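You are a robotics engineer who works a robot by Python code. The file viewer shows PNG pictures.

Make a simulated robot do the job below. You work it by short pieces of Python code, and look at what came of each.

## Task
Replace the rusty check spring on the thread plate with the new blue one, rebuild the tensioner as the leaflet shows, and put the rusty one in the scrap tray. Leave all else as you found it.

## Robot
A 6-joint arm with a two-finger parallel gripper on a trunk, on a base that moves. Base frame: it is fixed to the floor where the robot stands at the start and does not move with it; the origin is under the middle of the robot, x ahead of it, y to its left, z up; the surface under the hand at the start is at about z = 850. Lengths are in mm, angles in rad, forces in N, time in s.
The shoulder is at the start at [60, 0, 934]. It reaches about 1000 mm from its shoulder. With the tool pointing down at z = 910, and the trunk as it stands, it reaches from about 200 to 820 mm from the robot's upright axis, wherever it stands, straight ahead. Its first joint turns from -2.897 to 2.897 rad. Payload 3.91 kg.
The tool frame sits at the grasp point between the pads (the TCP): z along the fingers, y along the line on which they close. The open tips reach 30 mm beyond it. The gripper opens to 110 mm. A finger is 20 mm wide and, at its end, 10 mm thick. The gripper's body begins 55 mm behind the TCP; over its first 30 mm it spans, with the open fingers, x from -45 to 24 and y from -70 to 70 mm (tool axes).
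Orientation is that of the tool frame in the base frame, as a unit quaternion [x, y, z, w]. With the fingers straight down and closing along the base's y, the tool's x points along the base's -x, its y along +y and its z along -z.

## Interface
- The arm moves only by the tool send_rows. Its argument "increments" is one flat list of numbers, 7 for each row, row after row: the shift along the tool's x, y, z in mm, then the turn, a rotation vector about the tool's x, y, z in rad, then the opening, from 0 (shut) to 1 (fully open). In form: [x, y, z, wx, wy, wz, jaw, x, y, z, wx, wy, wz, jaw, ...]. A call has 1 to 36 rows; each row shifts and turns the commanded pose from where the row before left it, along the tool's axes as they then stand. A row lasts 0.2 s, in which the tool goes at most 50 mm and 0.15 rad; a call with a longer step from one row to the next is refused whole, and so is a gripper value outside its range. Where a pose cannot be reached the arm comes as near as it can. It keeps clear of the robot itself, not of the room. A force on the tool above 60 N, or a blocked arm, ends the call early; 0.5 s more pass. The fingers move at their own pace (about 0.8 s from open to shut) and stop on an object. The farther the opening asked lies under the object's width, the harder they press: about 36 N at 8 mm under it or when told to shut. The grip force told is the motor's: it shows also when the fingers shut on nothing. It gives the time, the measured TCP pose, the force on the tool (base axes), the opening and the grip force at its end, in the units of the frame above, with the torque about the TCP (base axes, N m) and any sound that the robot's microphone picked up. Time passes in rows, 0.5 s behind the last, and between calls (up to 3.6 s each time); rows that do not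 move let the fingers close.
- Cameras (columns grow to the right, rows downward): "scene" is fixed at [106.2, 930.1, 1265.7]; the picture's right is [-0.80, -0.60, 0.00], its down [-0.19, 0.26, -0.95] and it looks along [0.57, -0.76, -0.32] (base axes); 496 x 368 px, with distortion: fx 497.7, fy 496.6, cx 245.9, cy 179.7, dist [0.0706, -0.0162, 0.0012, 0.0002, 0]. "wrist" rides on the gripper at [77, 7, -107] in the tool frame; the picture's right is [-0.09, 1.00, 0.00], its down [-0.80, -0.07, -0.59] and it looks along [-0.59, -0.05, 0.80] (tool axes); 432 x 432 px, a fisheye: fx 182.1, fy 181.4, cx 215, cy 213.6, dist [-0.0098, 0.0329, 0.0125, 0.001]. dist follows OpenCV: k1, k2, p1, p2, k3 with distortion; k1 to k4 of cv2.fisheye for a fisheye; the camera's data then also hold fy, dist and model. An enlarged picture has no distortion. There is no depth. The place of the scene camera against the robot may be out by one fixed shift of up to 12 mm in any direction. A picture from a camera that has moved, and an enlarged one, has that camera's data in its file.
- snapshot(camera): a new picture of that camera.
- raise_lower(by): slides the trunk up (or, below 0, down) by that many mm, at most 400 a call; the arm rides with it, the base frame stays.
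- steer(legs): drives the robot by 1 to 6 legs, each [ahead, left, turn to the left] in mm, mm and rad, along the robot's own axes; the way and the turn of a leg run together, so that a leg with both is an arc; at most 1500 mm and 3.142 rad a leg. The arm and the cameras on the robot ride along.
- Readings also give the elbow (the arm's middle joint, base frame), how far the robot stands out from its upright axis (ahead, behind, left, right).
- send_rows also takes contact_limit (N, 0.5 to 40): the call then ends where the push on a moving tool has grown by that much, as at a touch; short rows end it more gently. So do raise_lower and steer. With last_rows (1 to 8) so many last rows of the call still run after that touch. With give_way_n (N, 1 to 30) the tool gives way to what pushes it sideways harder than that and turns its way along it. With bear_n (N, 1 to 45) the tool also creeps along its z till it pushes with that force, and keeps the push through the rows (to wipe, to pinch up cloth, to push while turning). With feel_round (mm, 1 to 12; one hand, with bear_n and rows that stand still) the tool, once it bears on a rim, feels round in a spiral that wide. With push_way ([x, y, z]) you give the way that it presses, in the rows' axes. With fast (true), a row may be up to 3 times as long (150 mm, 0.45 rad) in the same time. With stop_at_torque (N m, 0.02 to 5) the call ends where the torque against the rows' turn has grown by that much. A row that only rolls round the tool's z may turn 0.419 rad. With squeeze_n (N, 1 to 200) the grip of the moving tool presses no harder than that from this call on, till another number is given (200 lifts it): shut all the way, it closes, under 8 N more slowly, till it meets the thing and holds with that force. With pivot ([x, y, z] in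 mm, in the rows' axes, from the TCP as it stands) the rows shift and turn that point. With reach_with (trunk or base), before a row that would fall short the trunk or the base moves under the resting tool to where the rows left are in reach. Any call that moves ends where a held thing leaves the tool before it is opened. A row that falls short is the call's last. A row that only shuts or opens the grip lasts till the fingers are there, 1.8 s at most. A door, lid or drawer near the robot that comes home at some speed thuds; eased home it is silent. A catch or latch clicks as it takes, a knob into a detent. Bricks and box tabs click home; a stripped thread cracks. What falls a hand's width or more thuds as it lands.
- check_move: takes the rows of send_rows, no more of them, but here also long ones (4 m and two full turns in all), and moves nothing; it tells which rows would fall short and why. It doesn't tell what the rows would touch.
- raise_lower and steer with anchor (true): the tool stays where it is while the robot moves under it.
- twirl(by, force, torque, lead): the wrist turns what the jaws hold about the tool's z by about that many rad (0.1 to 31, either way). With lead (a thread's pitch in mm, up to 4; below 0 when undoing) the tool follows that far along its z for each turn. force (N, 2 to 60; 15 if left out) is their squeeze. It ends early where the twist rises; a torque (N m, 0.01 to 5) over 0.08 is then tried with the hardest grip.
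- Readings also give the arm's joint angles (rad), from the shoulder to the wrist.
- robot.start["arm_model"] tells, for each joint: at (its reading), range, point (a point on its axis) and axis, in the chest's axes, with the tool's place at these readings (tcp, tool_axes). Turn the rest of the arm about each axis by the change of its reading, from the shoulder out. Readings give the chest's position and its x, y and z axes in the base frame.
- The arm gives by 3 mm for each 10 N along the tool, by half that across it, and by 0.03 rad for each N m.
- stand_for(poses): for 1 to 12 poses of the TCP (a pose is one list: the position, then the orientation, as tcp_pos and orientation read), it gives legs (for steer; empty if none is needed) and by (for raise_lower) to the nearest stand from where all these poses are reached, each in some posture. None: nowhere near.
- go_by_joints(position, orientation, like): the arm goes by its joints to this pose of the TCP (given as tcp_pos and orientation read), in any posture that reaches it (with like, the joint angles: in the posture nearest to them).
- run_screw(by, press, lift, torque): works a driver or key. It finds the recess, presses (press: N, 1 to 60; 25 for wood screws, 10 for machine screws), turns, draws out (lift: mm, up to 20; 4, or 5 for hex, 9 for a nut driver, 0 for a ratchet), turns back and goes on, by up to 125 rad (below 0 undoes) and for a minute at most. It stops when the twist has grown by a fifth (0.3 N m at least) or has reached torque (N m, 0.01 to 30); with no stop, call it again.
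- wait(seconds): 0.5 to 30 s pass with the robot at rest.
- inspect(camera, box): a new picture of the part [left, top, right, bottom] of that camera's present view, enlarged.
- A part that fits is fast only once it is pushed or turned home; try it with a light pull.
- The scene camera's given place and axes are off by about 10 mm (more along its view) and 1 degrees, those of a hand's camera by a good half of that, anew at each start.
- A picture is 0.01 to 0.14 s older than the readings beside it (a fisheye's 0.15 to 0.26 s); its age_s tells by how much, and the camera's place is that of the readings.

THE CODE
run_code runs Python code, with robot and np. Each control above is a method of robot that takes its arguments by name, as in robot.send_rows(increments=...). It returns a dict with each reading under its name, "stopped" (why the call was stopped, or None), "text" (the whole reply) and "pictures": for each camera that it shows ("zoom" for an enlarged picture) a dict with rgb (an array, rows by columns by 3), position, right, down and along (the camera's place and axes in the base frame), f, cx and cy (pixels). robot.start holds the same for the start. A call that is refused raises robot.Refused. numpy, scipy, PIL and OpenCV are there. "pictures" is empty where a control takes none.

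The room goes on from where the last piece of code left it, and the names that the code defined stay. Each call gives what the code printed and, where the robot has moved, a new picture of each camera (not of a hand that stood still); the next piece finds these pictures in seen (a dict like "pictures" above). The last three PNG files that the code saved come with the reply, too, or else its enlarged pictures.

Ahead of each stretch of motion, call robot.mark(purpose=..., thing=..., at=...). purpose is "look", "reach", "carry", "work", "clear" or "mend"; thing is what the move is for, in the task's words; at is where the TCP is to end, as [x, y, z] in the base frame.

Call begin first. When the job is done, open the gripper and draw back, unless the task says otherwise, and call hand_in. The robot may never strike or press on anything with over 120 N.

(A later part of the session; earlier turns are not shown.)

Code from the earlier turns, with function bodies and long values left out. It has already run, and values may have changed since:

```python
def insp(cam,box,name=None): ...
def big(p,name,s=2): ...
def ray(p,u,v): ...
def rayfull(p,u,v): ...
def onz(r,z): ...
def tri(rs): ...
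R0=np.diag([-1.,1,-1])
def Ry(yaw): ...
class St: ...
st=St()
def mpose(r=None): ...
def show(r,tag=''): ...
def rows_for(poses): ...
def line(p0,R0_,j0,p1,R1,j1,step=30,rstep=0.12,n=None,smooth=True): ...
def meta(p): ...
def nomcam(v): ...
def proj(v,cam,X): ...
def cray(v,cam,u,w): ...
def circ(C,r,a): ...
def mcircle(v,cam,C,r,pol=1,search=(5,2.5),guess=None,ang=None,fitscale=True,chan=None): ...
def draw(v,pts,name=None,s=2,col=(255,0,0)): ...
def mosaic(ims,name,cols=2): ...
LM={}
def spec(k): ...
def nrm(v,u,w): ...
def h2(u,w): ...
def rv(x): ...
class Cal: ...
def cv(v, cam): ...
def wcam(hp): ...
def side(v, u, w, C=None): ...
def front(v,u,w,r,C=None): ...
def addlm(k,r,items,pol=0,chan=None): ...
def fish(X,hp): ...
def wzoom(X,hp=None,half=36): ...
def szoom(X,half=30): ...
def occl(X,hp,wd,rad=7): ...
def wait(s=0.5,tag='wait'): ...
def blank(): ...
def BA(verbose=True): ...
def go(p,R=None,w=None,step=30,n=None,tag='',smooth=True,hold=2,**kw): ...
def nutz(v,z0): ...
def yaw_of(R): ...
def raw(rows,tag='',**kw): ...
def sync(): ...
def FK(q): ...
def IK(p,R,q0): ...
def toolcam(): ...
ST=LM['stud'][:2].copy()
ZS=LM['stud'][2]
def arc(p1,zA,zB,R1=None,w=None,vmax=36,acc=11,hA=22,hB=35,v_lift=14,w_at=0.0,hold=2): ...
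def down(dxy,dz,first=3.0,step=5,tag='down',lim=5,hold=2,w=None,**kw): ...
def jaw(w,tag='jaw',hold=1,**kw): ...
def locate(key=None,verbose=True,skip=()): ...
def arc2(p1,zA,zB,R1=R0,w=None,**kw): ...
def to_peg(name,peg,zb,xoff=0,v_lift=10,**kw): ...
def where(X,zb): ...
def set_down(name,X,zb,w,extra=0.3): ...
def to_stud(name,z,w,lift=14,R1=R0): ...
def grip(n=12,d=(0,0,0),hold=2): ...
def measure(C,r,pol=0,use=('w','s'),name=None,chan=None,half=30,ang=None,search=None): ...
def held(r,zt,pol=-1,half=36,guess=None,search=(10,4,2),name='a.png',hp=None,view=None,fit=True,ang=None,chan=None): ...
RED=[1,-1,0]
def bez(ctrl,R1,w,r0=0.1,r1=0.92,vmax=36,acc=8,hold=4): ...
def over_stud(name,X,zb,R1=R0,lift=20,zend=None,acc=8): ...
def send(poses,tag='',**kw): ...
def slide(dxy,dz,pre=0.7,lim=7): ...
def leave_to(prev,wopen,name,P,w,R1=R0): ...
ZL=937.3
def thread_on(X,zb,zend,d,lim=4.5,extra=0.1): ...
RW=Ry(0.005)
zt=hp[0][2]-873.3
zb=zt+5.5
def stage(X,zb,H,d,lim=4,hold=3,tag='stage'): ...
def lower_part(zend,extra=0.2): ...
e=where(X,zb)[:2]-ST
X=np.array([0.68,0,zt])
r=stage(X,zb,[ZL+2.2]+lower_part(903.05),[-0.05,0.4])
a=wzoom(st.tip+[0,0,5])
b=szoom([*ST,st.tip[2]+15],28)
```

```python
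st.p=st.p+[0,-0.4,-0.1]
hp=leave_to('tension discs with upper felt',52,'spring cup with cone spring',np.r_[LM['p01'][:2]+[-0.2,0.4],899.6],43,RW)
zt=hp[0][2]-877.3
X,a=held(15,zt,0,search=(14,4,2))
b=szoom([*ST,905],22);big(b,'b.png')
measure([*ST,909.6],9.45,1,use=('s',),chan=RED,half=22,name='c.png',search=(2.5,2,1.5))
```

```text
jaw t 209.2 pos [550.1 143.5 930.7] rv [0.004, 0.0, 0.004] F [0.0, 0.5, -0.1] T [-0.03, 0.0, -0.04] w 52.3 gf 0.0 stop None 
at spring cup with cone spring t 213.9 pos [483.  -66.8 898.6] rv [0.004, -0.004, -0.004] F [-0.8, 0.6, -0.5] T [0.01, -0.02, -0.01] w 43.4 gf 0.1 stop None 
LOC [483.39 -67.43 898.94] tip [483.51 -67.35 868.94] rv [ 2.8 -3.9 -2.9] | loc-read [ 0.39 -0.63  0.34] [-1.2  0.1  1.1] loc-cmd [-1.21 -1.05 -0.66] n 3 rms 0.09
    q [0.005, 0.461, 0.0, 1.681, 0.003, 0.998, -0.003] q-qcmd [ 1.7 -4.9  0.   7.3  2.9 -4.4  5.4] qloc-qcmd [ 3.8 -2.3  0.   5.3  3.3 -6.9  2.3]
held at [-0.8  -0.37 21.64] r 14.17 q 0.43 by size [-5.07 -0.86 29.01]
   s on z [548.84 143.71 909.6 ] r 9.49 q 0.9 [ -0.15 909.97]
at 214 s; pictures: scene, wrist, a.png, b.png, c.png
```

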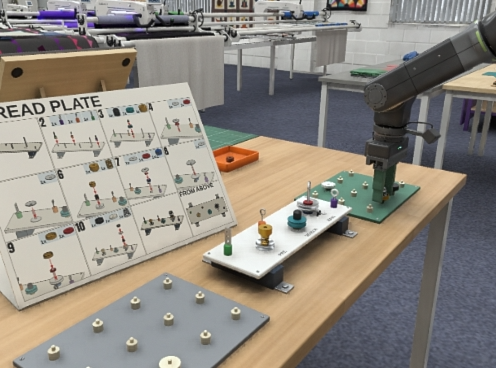

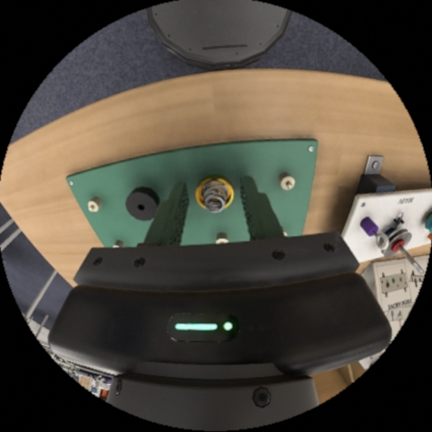

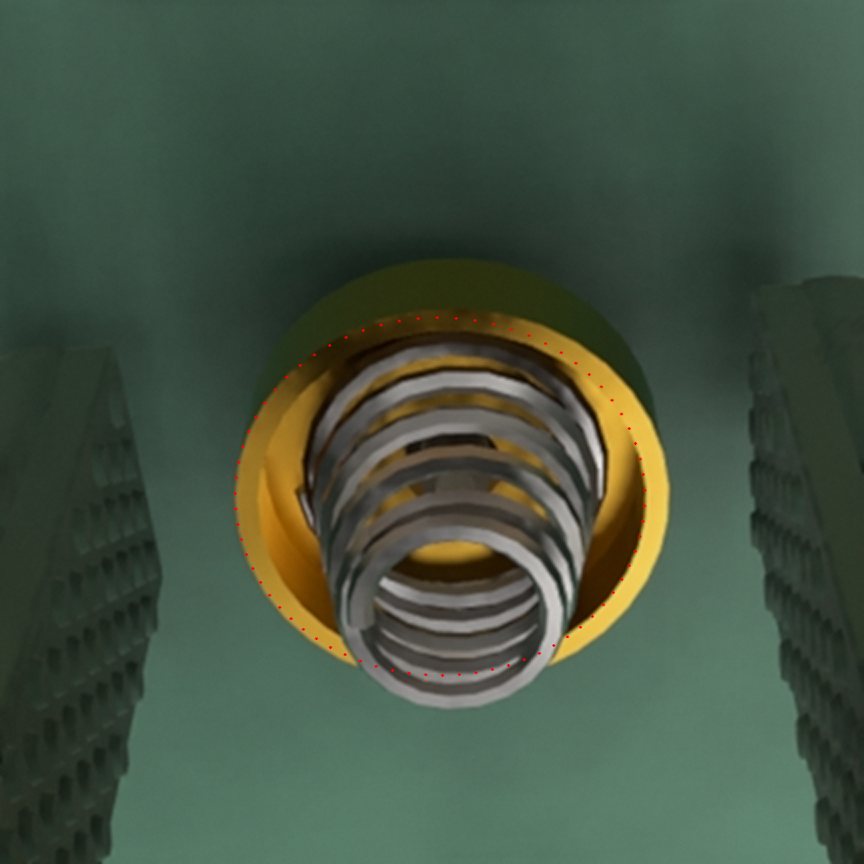

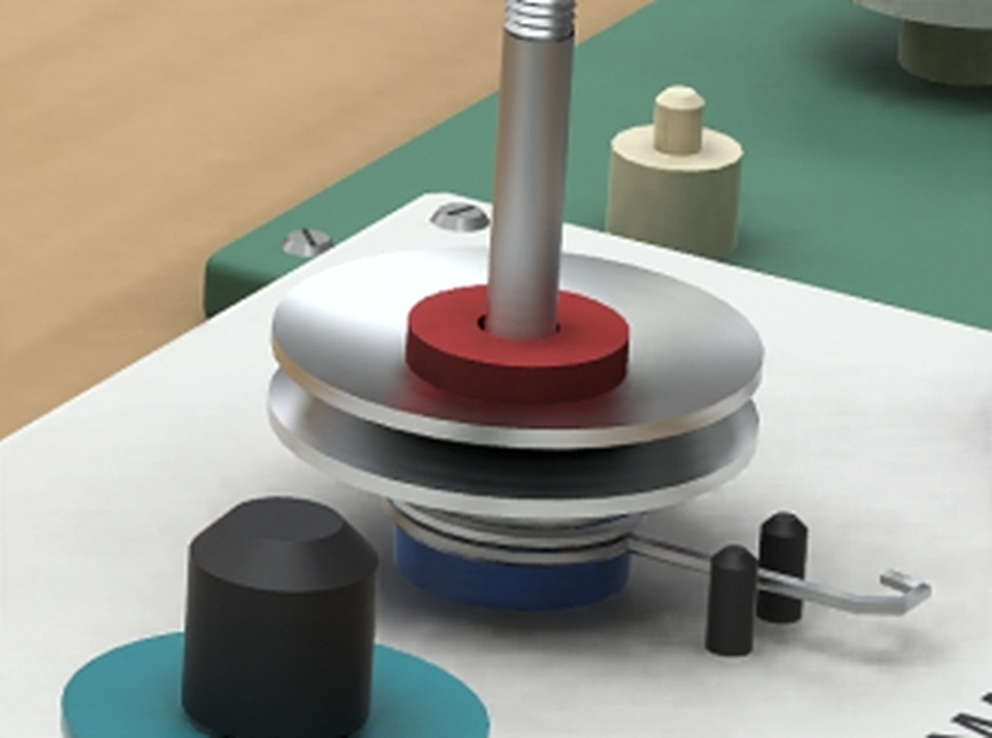

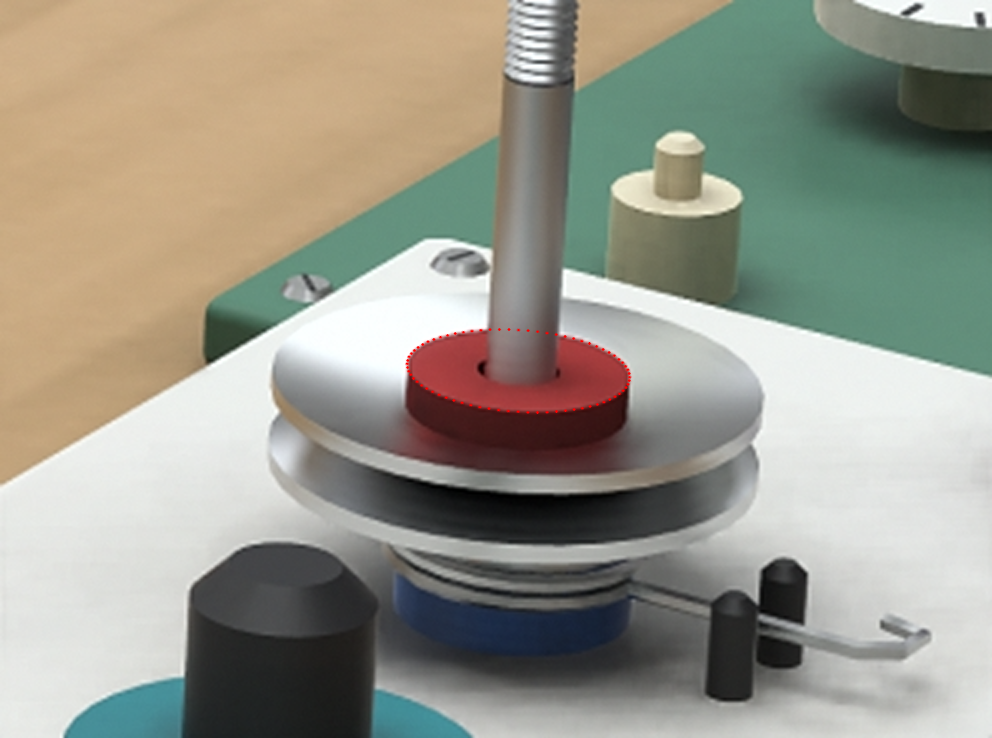

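```python
st.R=R0.copy(); st.p=st.p+[-0.9,-0.7,-0.5]
YEL=[1,0,-1]
r=grip(18); hp=locate(); zt=hp[0][2]-877.35; zb=zt+9.5
X,a=held(15,zt,1,chan=YEL,guess=(-1,0),search=(6,3,2),name='c.png')
if 28<r['grip_width']<32:
    hp=over_stud('spring cup with cone spring',X,zb,R0,14,909.9,acc=7)
    X,a=held(15,zt,1,chan=YEL,guess=X[:2],search=(5,3,2))
    print('bottom - stud',where(X,zb)-LM['stud'])
    b=szoom([*ST,958],24);big(b,'b.png')
```

```text
grip t 215.5 pos [483.4 -66.3 898.4] rv [0.002, 0.0, -0.002] F [-1.5, -0.4, 0.8] T [-0.04, 0.0, -0.04] w 29.9 gf 16.1 stop None 
   mean force [-0.11, 0.02, 0.62]
LOC [483.99 -66.17 899.18] tip [483.99 -66.12 869.18] rv [ 1.8  0.1 -0.8] | loc-read [0.59 0.13 0.78] [-0.2  0.1  1.2] loc-cmd [0.3  0.91 0.08] n 3 rms 0.12
    q [0.003, 0.463, 0.0, 1.677, 0.002, 1.0, -0.003] q-qcmd [-1.9 -2.2  0.   0.5  1.9 -0.2  2. ] qloc-qcmd [-1.3  0.3  0.  -1.1  2.1  1.   0.9]
held at [-0.62 -0.07 21.83] r 15.06 q 0.69 by size [-0.32 -0.03 21.31]
over stud t 219.4 pos [548.1 145.7 986.2] rv [0.002, 0.0, 0.0] F [-0.1, -0.2, -0.8] T [0.0, -0.01, -0.02] w 29.9 gf 16.2 stop None 
LOC [548.22 145.98 986.63] tip [548.17 146.06 956.63] rv [ 2.7  1.5 -0.2] | loc-read [0.12 0.28 0.43] [ 0.7  1.5 -0.2] loc-cmd [0.58 1.45 1.62] n 9 rms 0.51
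    q [-0.417, 0.515, 0.0, 1.312, 0.002, 1.311, 0.419] q-qcmd [-0.9 -4.3  0.  -3.2  1.8  3.6  2.9] qloc-qcmd [-0.9  0.9  0.  -6.7  3.2  6.1  0.4]
held at [-0.68 -0.07 21.83] r 14.99 q 0.6 by size [-0.73 -0.07 21.91]
bottom - stud [0.6  1.54 4.12]
at 219 s; pictures: scene, wrist, c.png, a.png, b.png
```

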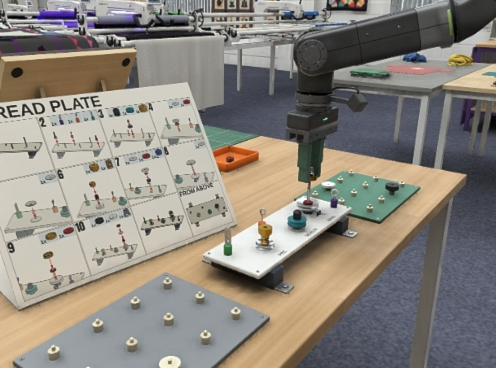

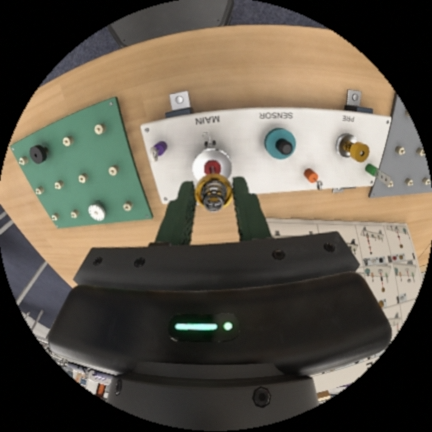

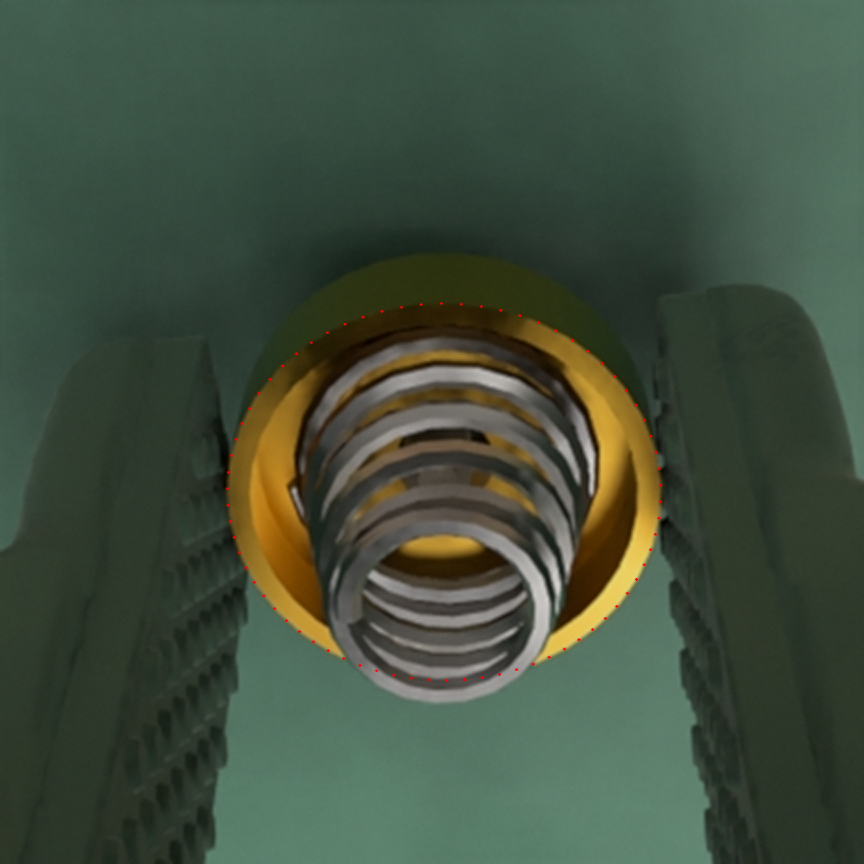

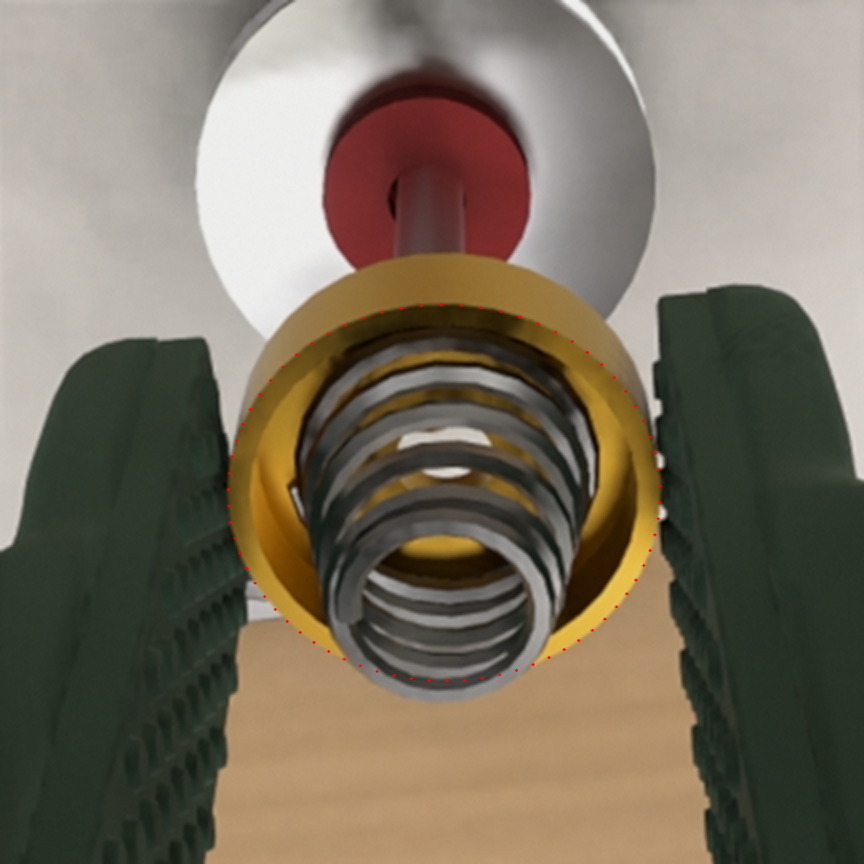

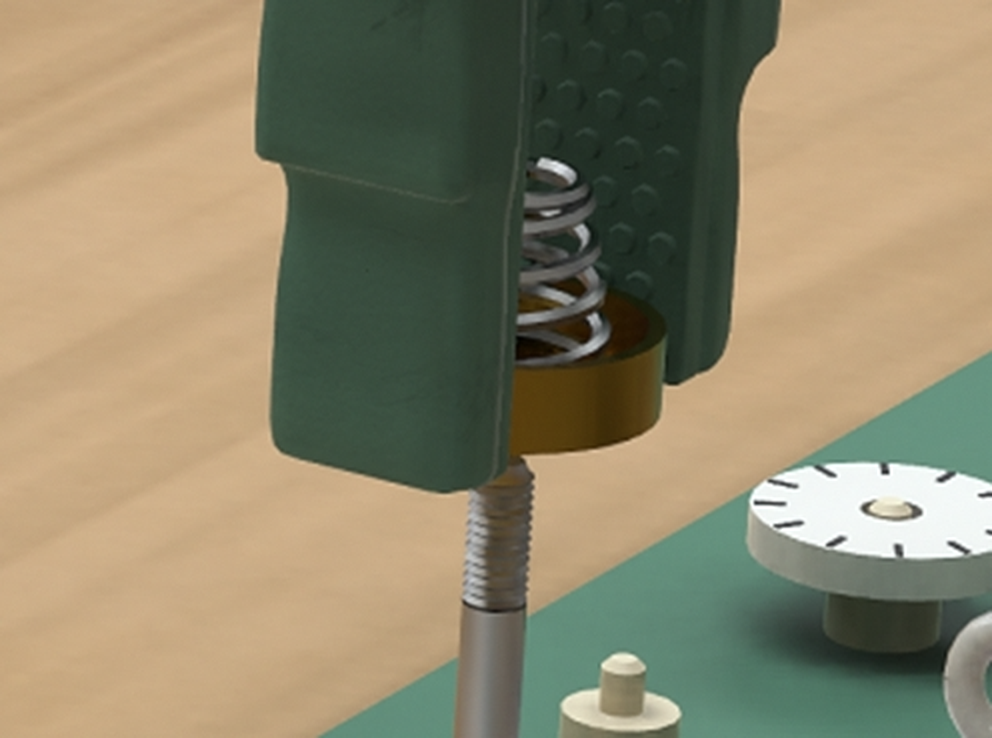

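```python
r=stage(X,zb,[ZS+2.5,ZS+0.8,ZS-1,ZS-3.5,ZS-8,ZL+2],[-0.55,-1.45])
e=where(X,zb)[:2]-ST
if not r['stopped'] and np.linalg.norm(e)<0.45:
    r=stage(X,zb,lower_part(909.9),[0,0])
a=wzoom(st.tip+[0,0,5]);big(a,'a.png'); b=szoom([*ST,st.tip[2]+12],28);big(b,'b.png')
```

```text
stage t 221.4 pos [547.3 144.4 970.2] rv [0.002, 0.0, 0.0] F [0.9, -0.8, -0.2] T [0.02, 0.0, -0.06] w 29.9 gf 16.3 stop None 
   mean force [0.55, -0.22, -0.46]
LOC [547.16 144.8  970.54] tip [547.13 144.87 940.54] rv [ 2.3  1.  -0.2] | loc-read [-0.14  0.4   0.34] [ 0.3  1.  -0.2] loc-cmd [0.07 1.73 1.53] n 9 rms 0.55
    q [-0.417, 0.529, 0.0, 1.342, 0.002, 1.269, 0.417] q-qcmd [-3.  -3.4  0.  -1.5  1.8  3.   3.1] qloc-qcmd [-2.1 -0.2  0.  -4.8  2.6  5.   1.5]
bottom off axis [-0.44  0.35] bottom z 939.2075234200058
at 221 s; pictures: scene, wrist, a.png, b.png
```

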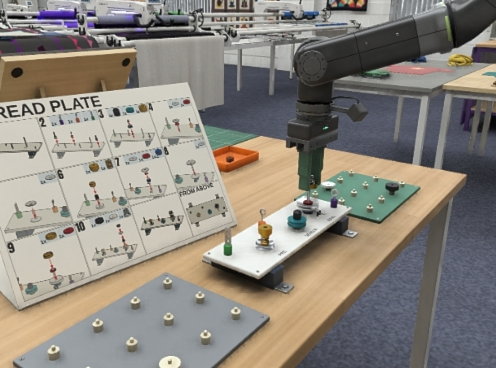

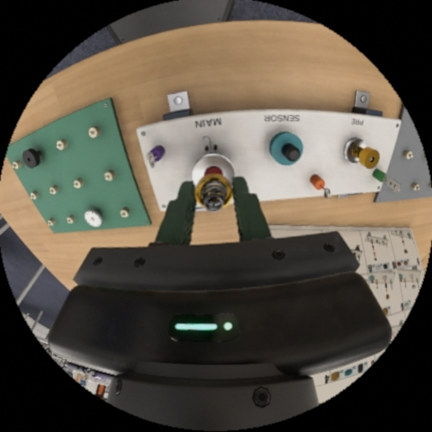

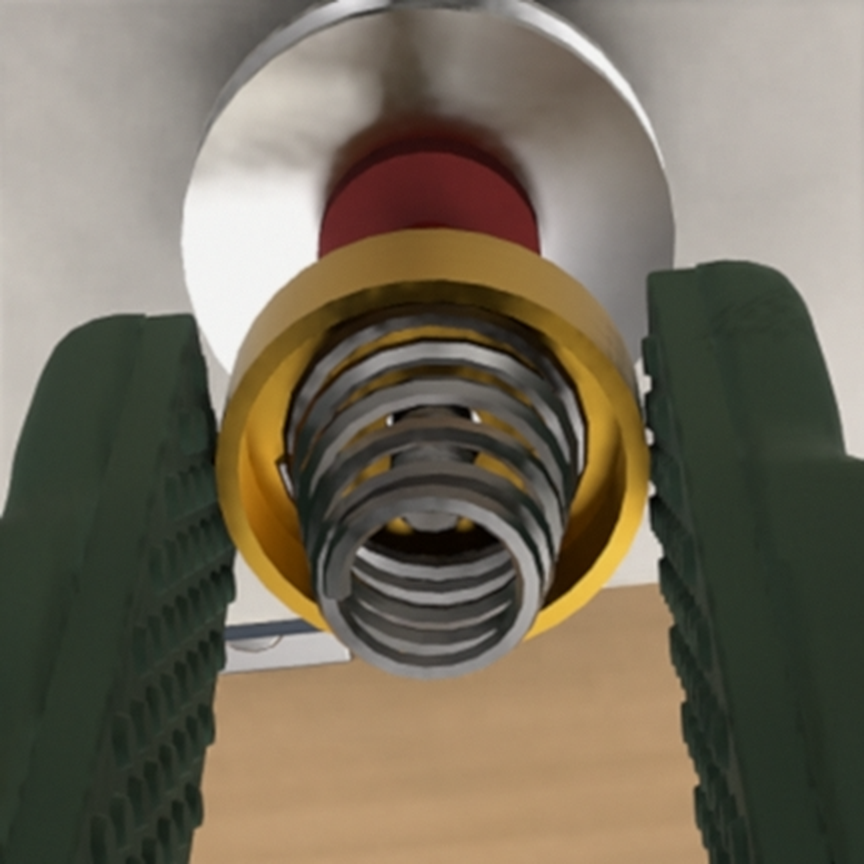

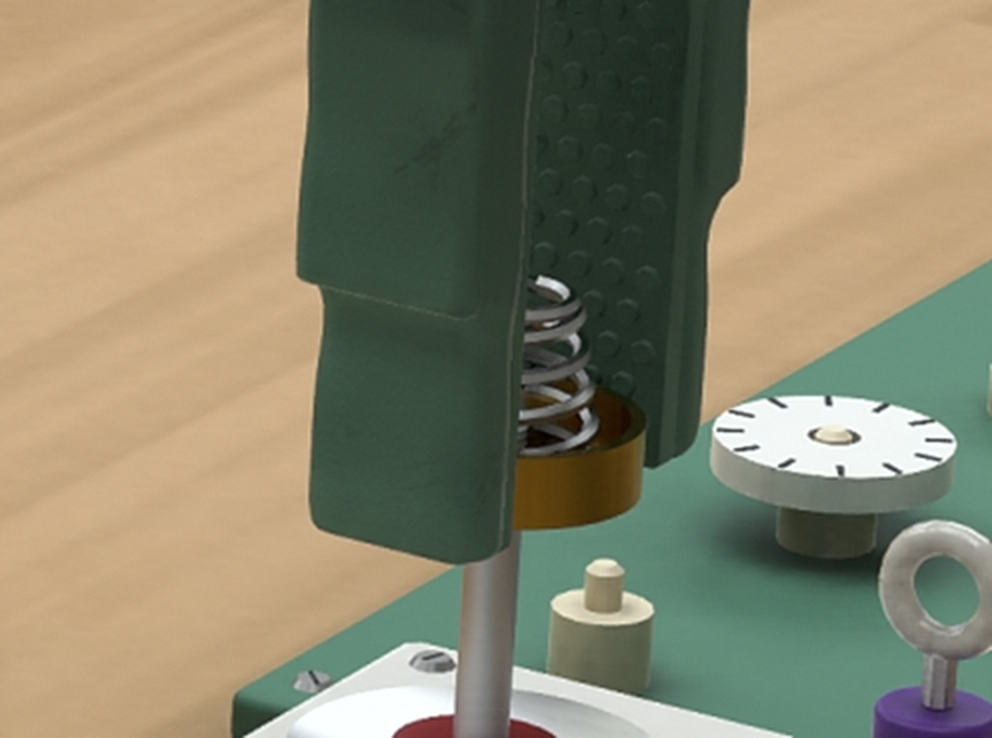

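```python
z0=where(X,zb)[2]; p0=st.p.copy()
H=[(0,0,ZL+0.4),(0,0,ZL-0.4),(0.45,-0.25,ZL-0.6)]+[(0.45,-0.25,h) for h in lower_part(909.9)[1:]]
L=[(p0+[dx,dy,h-z0],st.R,st.jaw) for dx,dy,h in H]
r=send(L+[L[-1]]*3,'slide',contact_limit=5); print(r.get('mean force'))
if r['stopped']: wait()
locate(); print('bottom off axis',where(X,zb)[:2]-ST,'bottom z',where(X,zb)[2])
a=wzoom(st.tip+[0,0,5]);big(a,'a.png'); b=szoom([*ST,st.tip[2]+12],28);big(b,'b.png')
```

```text
slide t 224.6 pos [547.4 145.6 941.6] rv [0.002, 0.0, 0.0] F [0.6, 0.9, 2.5] T [0.01, -0.04, -0.01] w 29.9 gf 16.5 stop None 
[-0.11, 0.23, 2.61]
LOC [547.84 144.46 941.04] tip [547.85 144.53 911.04] rv [ 2.6 -0.2 -0.3] | loc-read [ 0.44 -1.14 -0.56] [ 0.6 -0.2 -0.3] loc-cmd [0.3  1.63 1.53] n 8 rms 0.42
    q [-0.415, 0.56, 0.0, 1.384, 0.002, 1.196, 0.415] q-qcmd [-1.8 -4.7  0.  -0.6  1.8  3.4  1.9] qloc-qcmd [-1.8 -0.7  0.  -4.3  2.4  3.7  1.2]
bottom off axis [0.28 0.01] bottom z 909.7063695155517
at 225 s; pictures: scene, wrist, a.png, b.png
```

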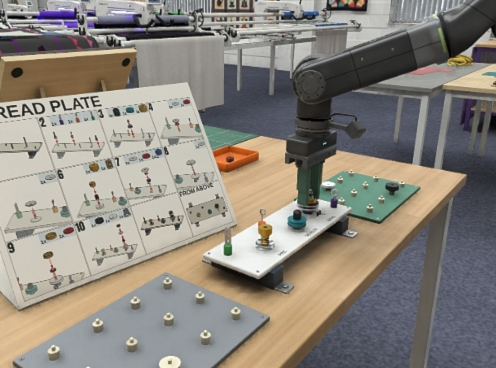

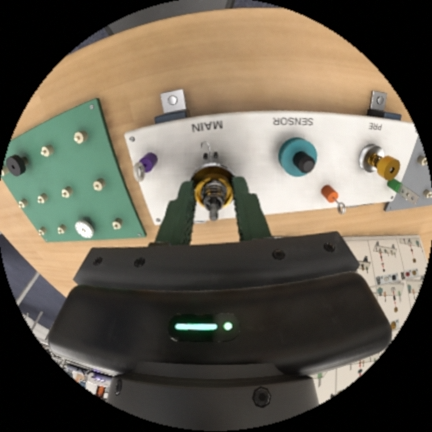

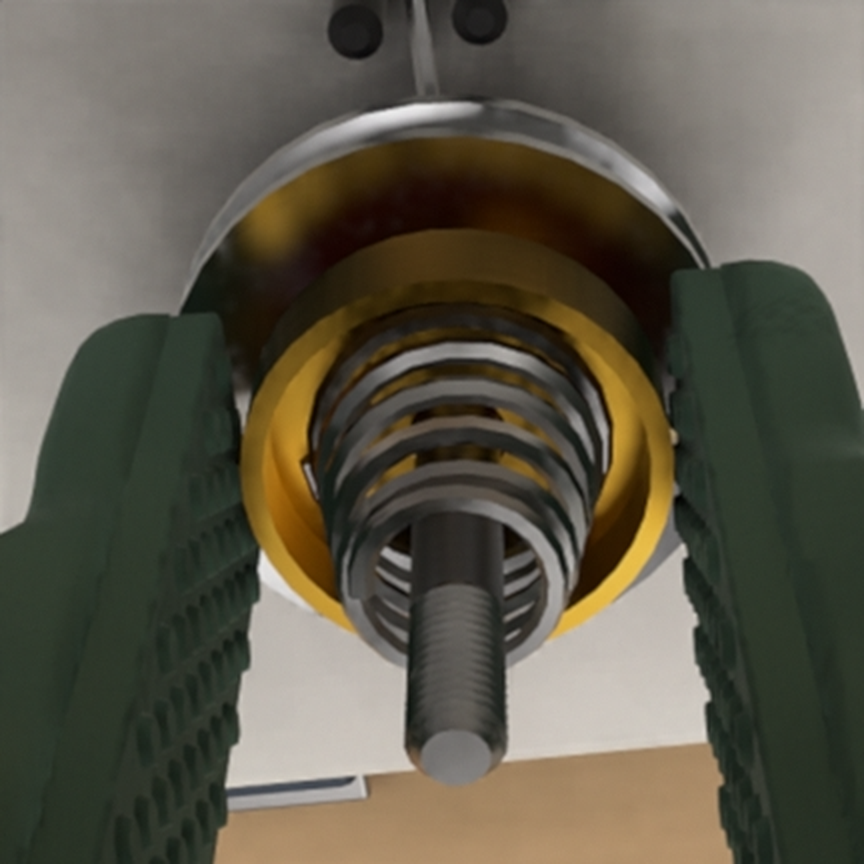

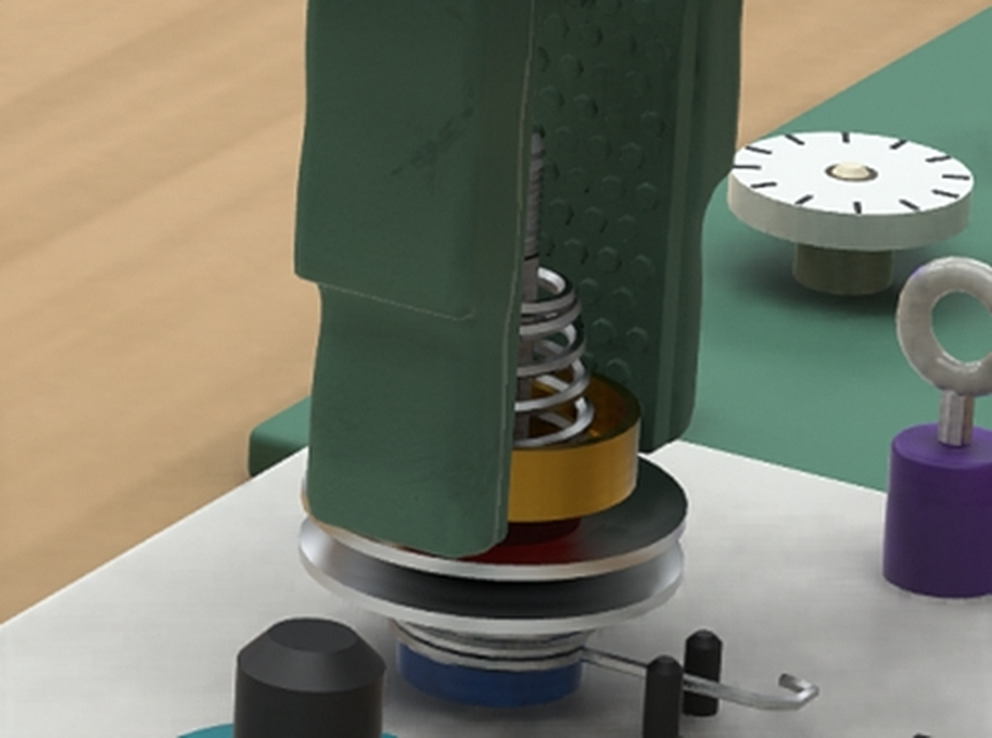

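```python
RW=rv([0.0025,0,0])@R0; st.R=RW.copy(); st.p=st.p+[0.25,1.3,1.3]
hp=leave_to('spring cup with cone spring',42,'tensioner dial',np.r_[LM['p21'][:2]+[0,0.6],896.8],43,RW)
zt=hp[0][2]-872.87
X,a=held(16,zt,0,search=(16,4,2))
b=szoom([*ST,920],26);big(b,'b.png')
```

```text
jaw t 226.0 pos [547.4 143.6 940.1] rv [0.002, 0.0, 0.0] F [0.4, 0.6, 0.2] T [0.0, 0.02, 0.0] w 42.3 gf 0.1 stop None 
at tensioner dial t 229.9 pos [612.7 -64.9 896.9] rv [0.002, 0.0, 0.0] F [1.4, -0.2, -0.1] T [0.0, 0.02, 0.0] w 42.3 gf 0.1 stop None 
LOC [612.72 -64.92 897.34] tip [612.71 -64.82 867.34] rv [ 3.1  0.2 -0.9] | loc-read [ 0.02 -0.02  0.44] [ 1.1  0.2 -0.9] loc-cmd [-0.02 -1.39  0.54] n 5 rms 0.29
    q [0.0, 0.707, 0.0, 1.276, 0.002, 1.159, 0.0] q-qcmd [ 1.7 -5.   0.   4.3 -0.8  0.7 -0.6] qloc-qcmd [ 2.7 -0.3  0.  -1.3  0.7  1.8 -2.1]
held at [ 0.2   0.83 24.47] r 15.99 q 0.9 by size [ 0.14  0.82 24.57]
at 230 s; pictures: scene, wrist, a.png, b.png
```

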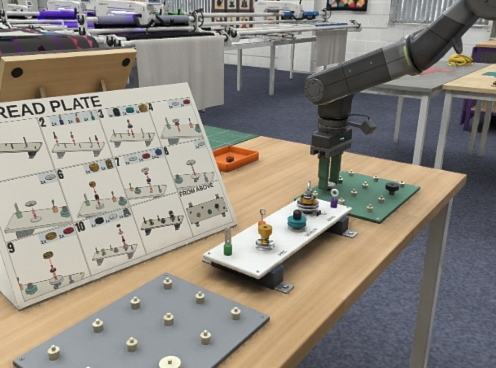

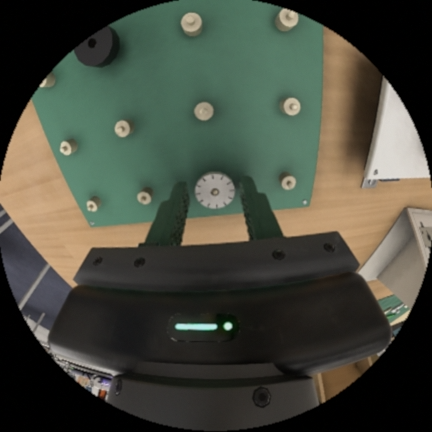

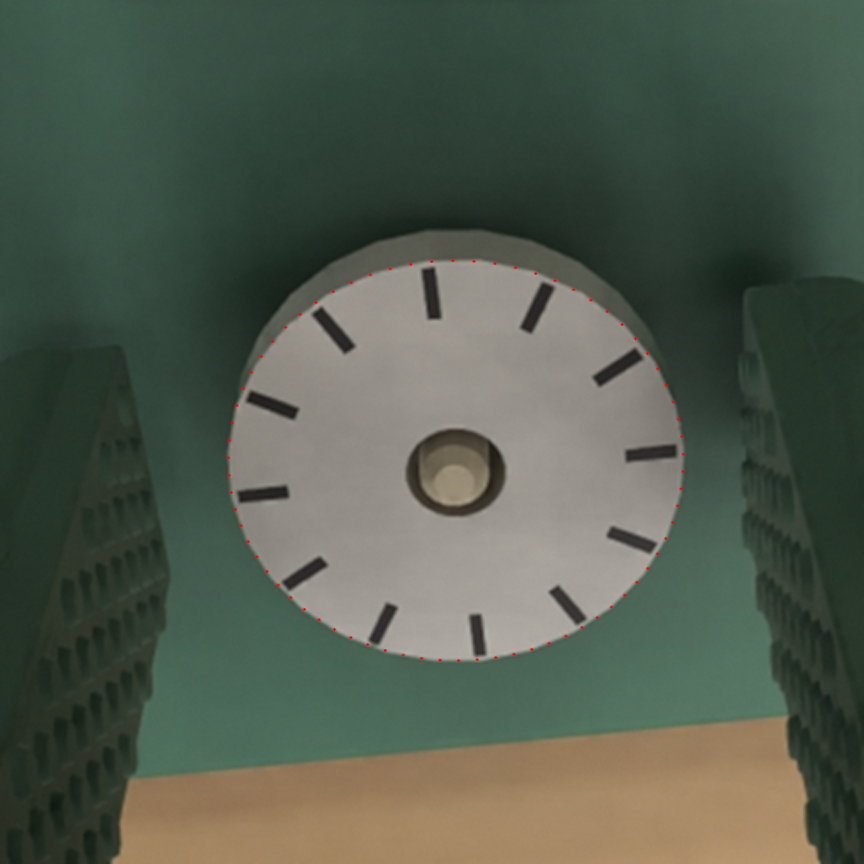

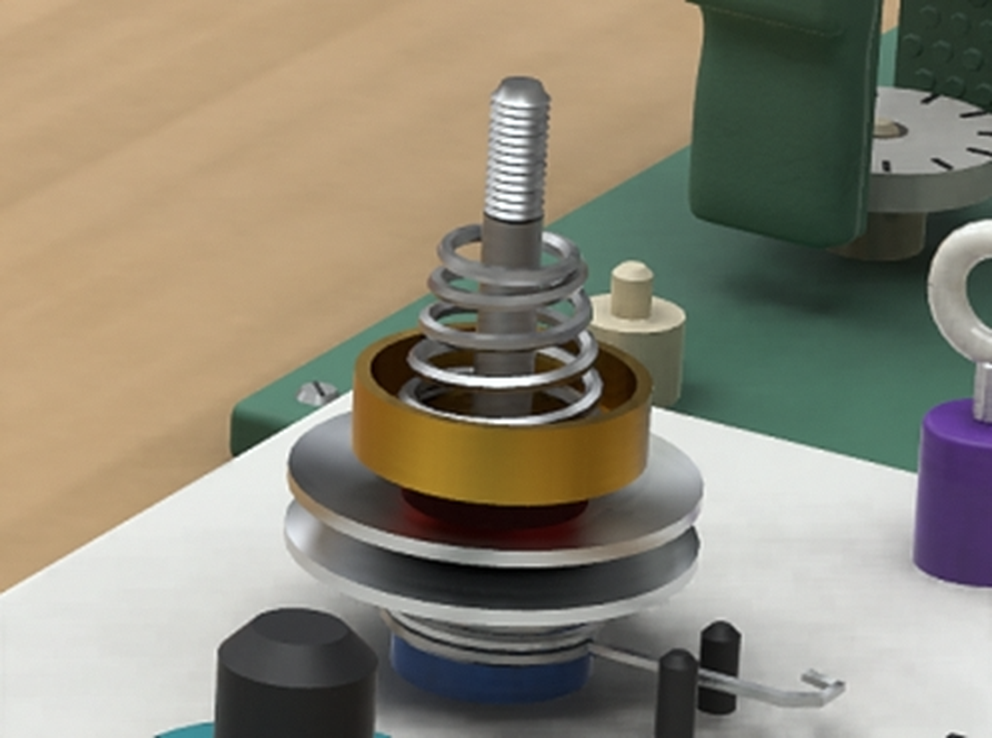

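```python
st.p=st.p+[0,-0.6,0.3]
r=grip(18); hp=locate(); zt=hp[0][2]-872.87; zb=zt+5
X,a=held(16,zt,0,search=(8,3,2),name='c.png')
if 30<r['grip_width']<34:
    hp=over_stud('tensioner dial',X,zb,RW,14,933.65)
    X,a=held(16,zt,0,guess=X[:2],search=(5,3,2)); held(3.5,zt,0,view=a,guess=X[:2],search=(3,2),name=None)
    print('bottom - stud',where(X,zb)-LM['stud'])
    b=szoom([*ST,950],24);big(b,'b.png')
```

```text
grip t 231.5 pos [612.3 -64.6 897. ] rv [0.0, 0.002, -0.002] F [-0.4, 0.7, 0.4] T [-0.02, 0.0, 0.01] w 30.9 gf 17.5 stop None 
   mean force [0.16, 0.24, 0.26]
LOC [612.29 -64.6  897.43] tip [612.21 -64.51 867.43] rv [ 3.   2.6 -1.3] | loc-read [-0.01 -0.    0.43] [3.  0.6 0.7] loc-cmd [-0.45 -0.47  0.33] n 5 rms 0.37
    q [0.0, 0.707, 0.0, 1.274, 0.002, 1.162, 0.0] q-qcmd [ 0.6 -4.8  0.   2.9 -0.8  2.9  0.5] qloc-qcmd [ 1.1 -0.1  0.  -1.   0.6  3.7 -0. ]
held at [ 0.23 -0.05 24.56] r 16.09 q 0.82 by size [ 0.62 -0.01 23.86]
over stud t 235.4 pos [548.3 145.1 982.3] rv [0.0, 0.002, -0.002] F [-0.5, -0.3, 0.5] T [-0.01, 0.01, 0.04] w 30.9 gf 17.6 stop None 
LOC [548.16 145.24 982.37] tip [548.07 145.3  952.37] rv [ 2.2  2.8 -0.2] | loc-read [-0.14  0.14  0.07] [2.2 0.8 1.8] loc-cmd [-0.33  0.8  -0.87] n 9 rms 0.53
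    q [-0.417, 0.522, 0.0, 1.318, 0.003, 1.306, 0.417] q-qcmd [-2.6 -0.2  0.   2.4  0.4  2.9  3.3] qloc-qcmd [-1.4  1.8  0.  -0.3  0.9  1.2  1.3]
held at [ 0.22 -0.08 24.56] r 16.04 q 0.64 by size [ 0.39 -0.06 24.24]
held at [ 0.23 -0.06 24.56] r 3.53 q 0.88 by size [ 0.77  0.   23.59]
bottom - stud [-0.4   0.76  1.63]
at 235 s; pictures: scene, wrist, c.png, a.png, b.png
```

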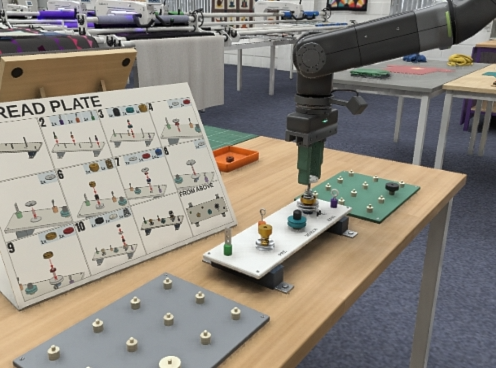

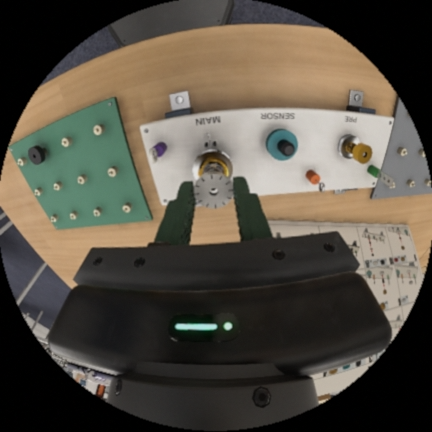

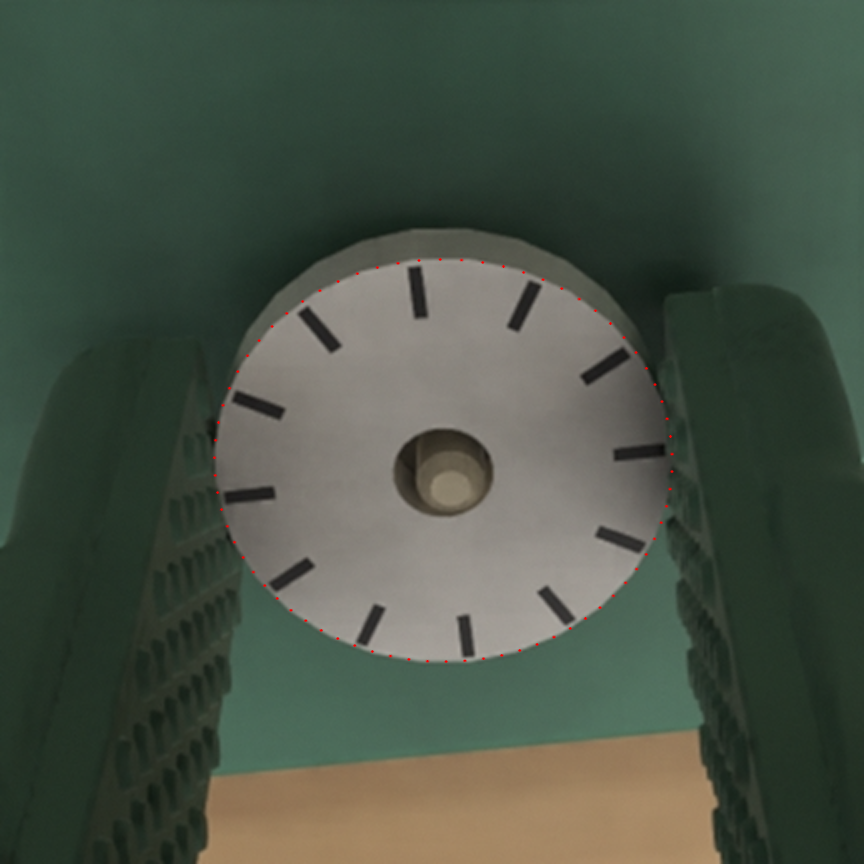

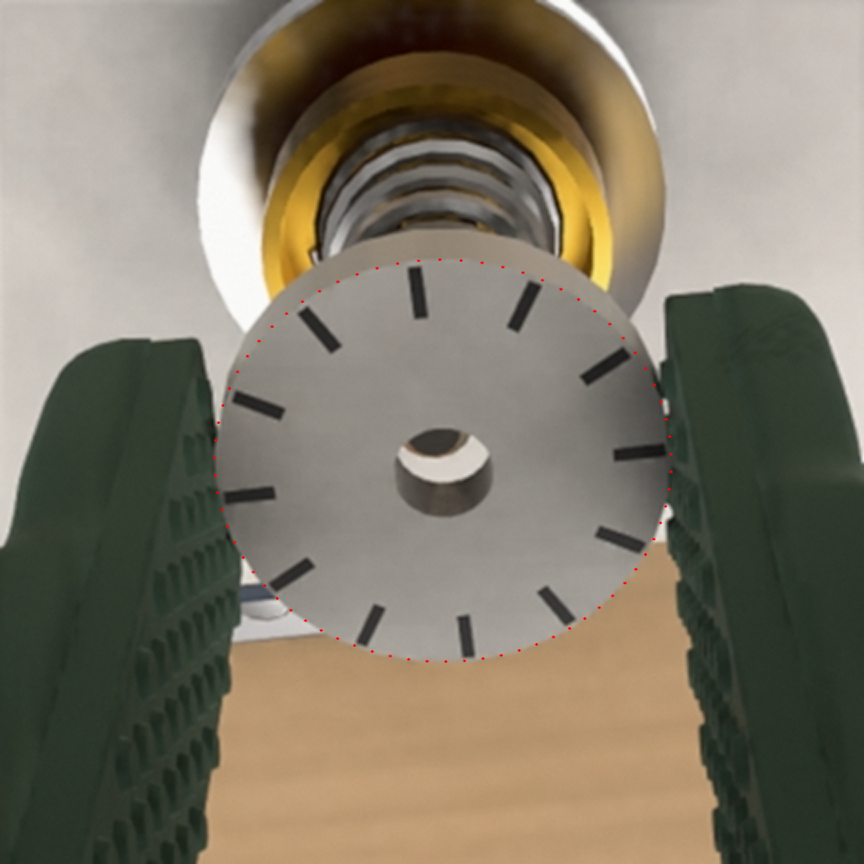

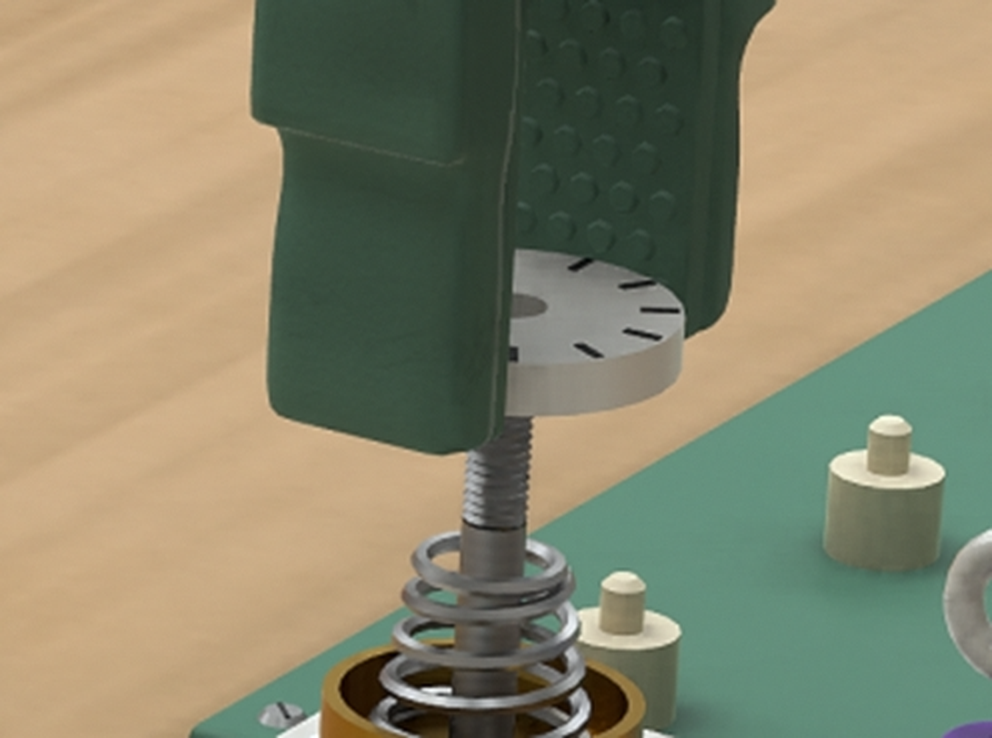

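```python
r=stage(X,zb,[ZS+1.0,ZS-0.8,ZS-3.5,ZS-8,ZL+2],[0.25,-0.65])
e=where(X,zb)[:2]-ST
if not r['stopped']:
    d=-e*0.8 if np.linalg.norm(e)>0.35 else np.zeros(2)
    z0=where(X,zb)[2]; p0=st.p.copy()
    H=[(0,0,ZL+0.4),(0,0,ZL-0.4),(*d,ZL-0.6),(*d,ZL-1.2),(*d,ZL-2.5),(*d,933.4)]
    L=[(p0+[dx,dy,h-z0],st.R,st.jaw) for dx,dy,h in H]
    r=send(L+[L[-1]]*3,'slide',contact_limit=5); print(r.get('mean force'))
    if r['stopped']: wait()
    locate(); print('bottom off axis',where(X,zb)[:2]-ST,'bottom z',where(X,zb)[2])
a=wzoom(st.tip+[0,0,5]);big(a,'a.png'); b=szoom([*ST,st.tip[2]],26);big(b,'b.png')
```

```text
stage t 237.2 pos [547.6 145.  969.6] rv [0.0, 0.002, -0.002] F [0.5, 0.2, -0.1] T [0.03, 0.02, -0.03] w 30.9 gf 17.9 stop None 
   mean force [0.09, 0.44, -0.13]
LOC [548.14 143.89 968.85] tip [548.04 143.96 938.85] rv [ 2.3  3.2 -0.2] | loc-read [ 0.54 -1.11 -0.75] [2.3 1.2 1.8] loc-cmd [-0.6   0.11 -0.87] n 9 rms 0.46
    q [-0.414, 0.534, 0.0, 1.339, 0.003, 1.271, 0.414] q-qcmd [-1.  -1.1  0.   2.3  0.4  1.9  1.8] qloc-qcmd [-0.2  1.   0.   0.8  1.1  1.1  0.1]
bottom off axis [-0.43 -0.58] bottom z 939.2994255265364
slide t 239.2 pos [548.9 145.8 962.3] rv [0.0, 0.002, -0.002] F [0.9, 0.0, -0.3] T [0.02, -0.01, -0.01] w 30.9 gf 17.6 stop None 
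[0.17, -0.13, 0.04]
LOC [548.92 144.63 963.3 ] tip [548.83 144.7  933.3 ] rv [ 2.2  2.9 -0.4] | loc-read [ 0.02 -1.17  1.  ] [2.2 0.9 1.6] loc-cmd [-0.16  0.38 -0.53] n 9 rms 0.4
    q [-0.415, 0.541, 0.0, 1.346, 0.003, 1.257, 0.415] q-qcmd [-1.4 -1.   0.   1.9  0.4  2.2  2.3] qloc-qcmd [-0.4  1.7  0.  -1.2  1.   2.3  0.6]
bottom off axis [0.36 0.16] bottom z 933.743682793876
at 239 s; pictures: scene, wrist, a.png, b.png
```

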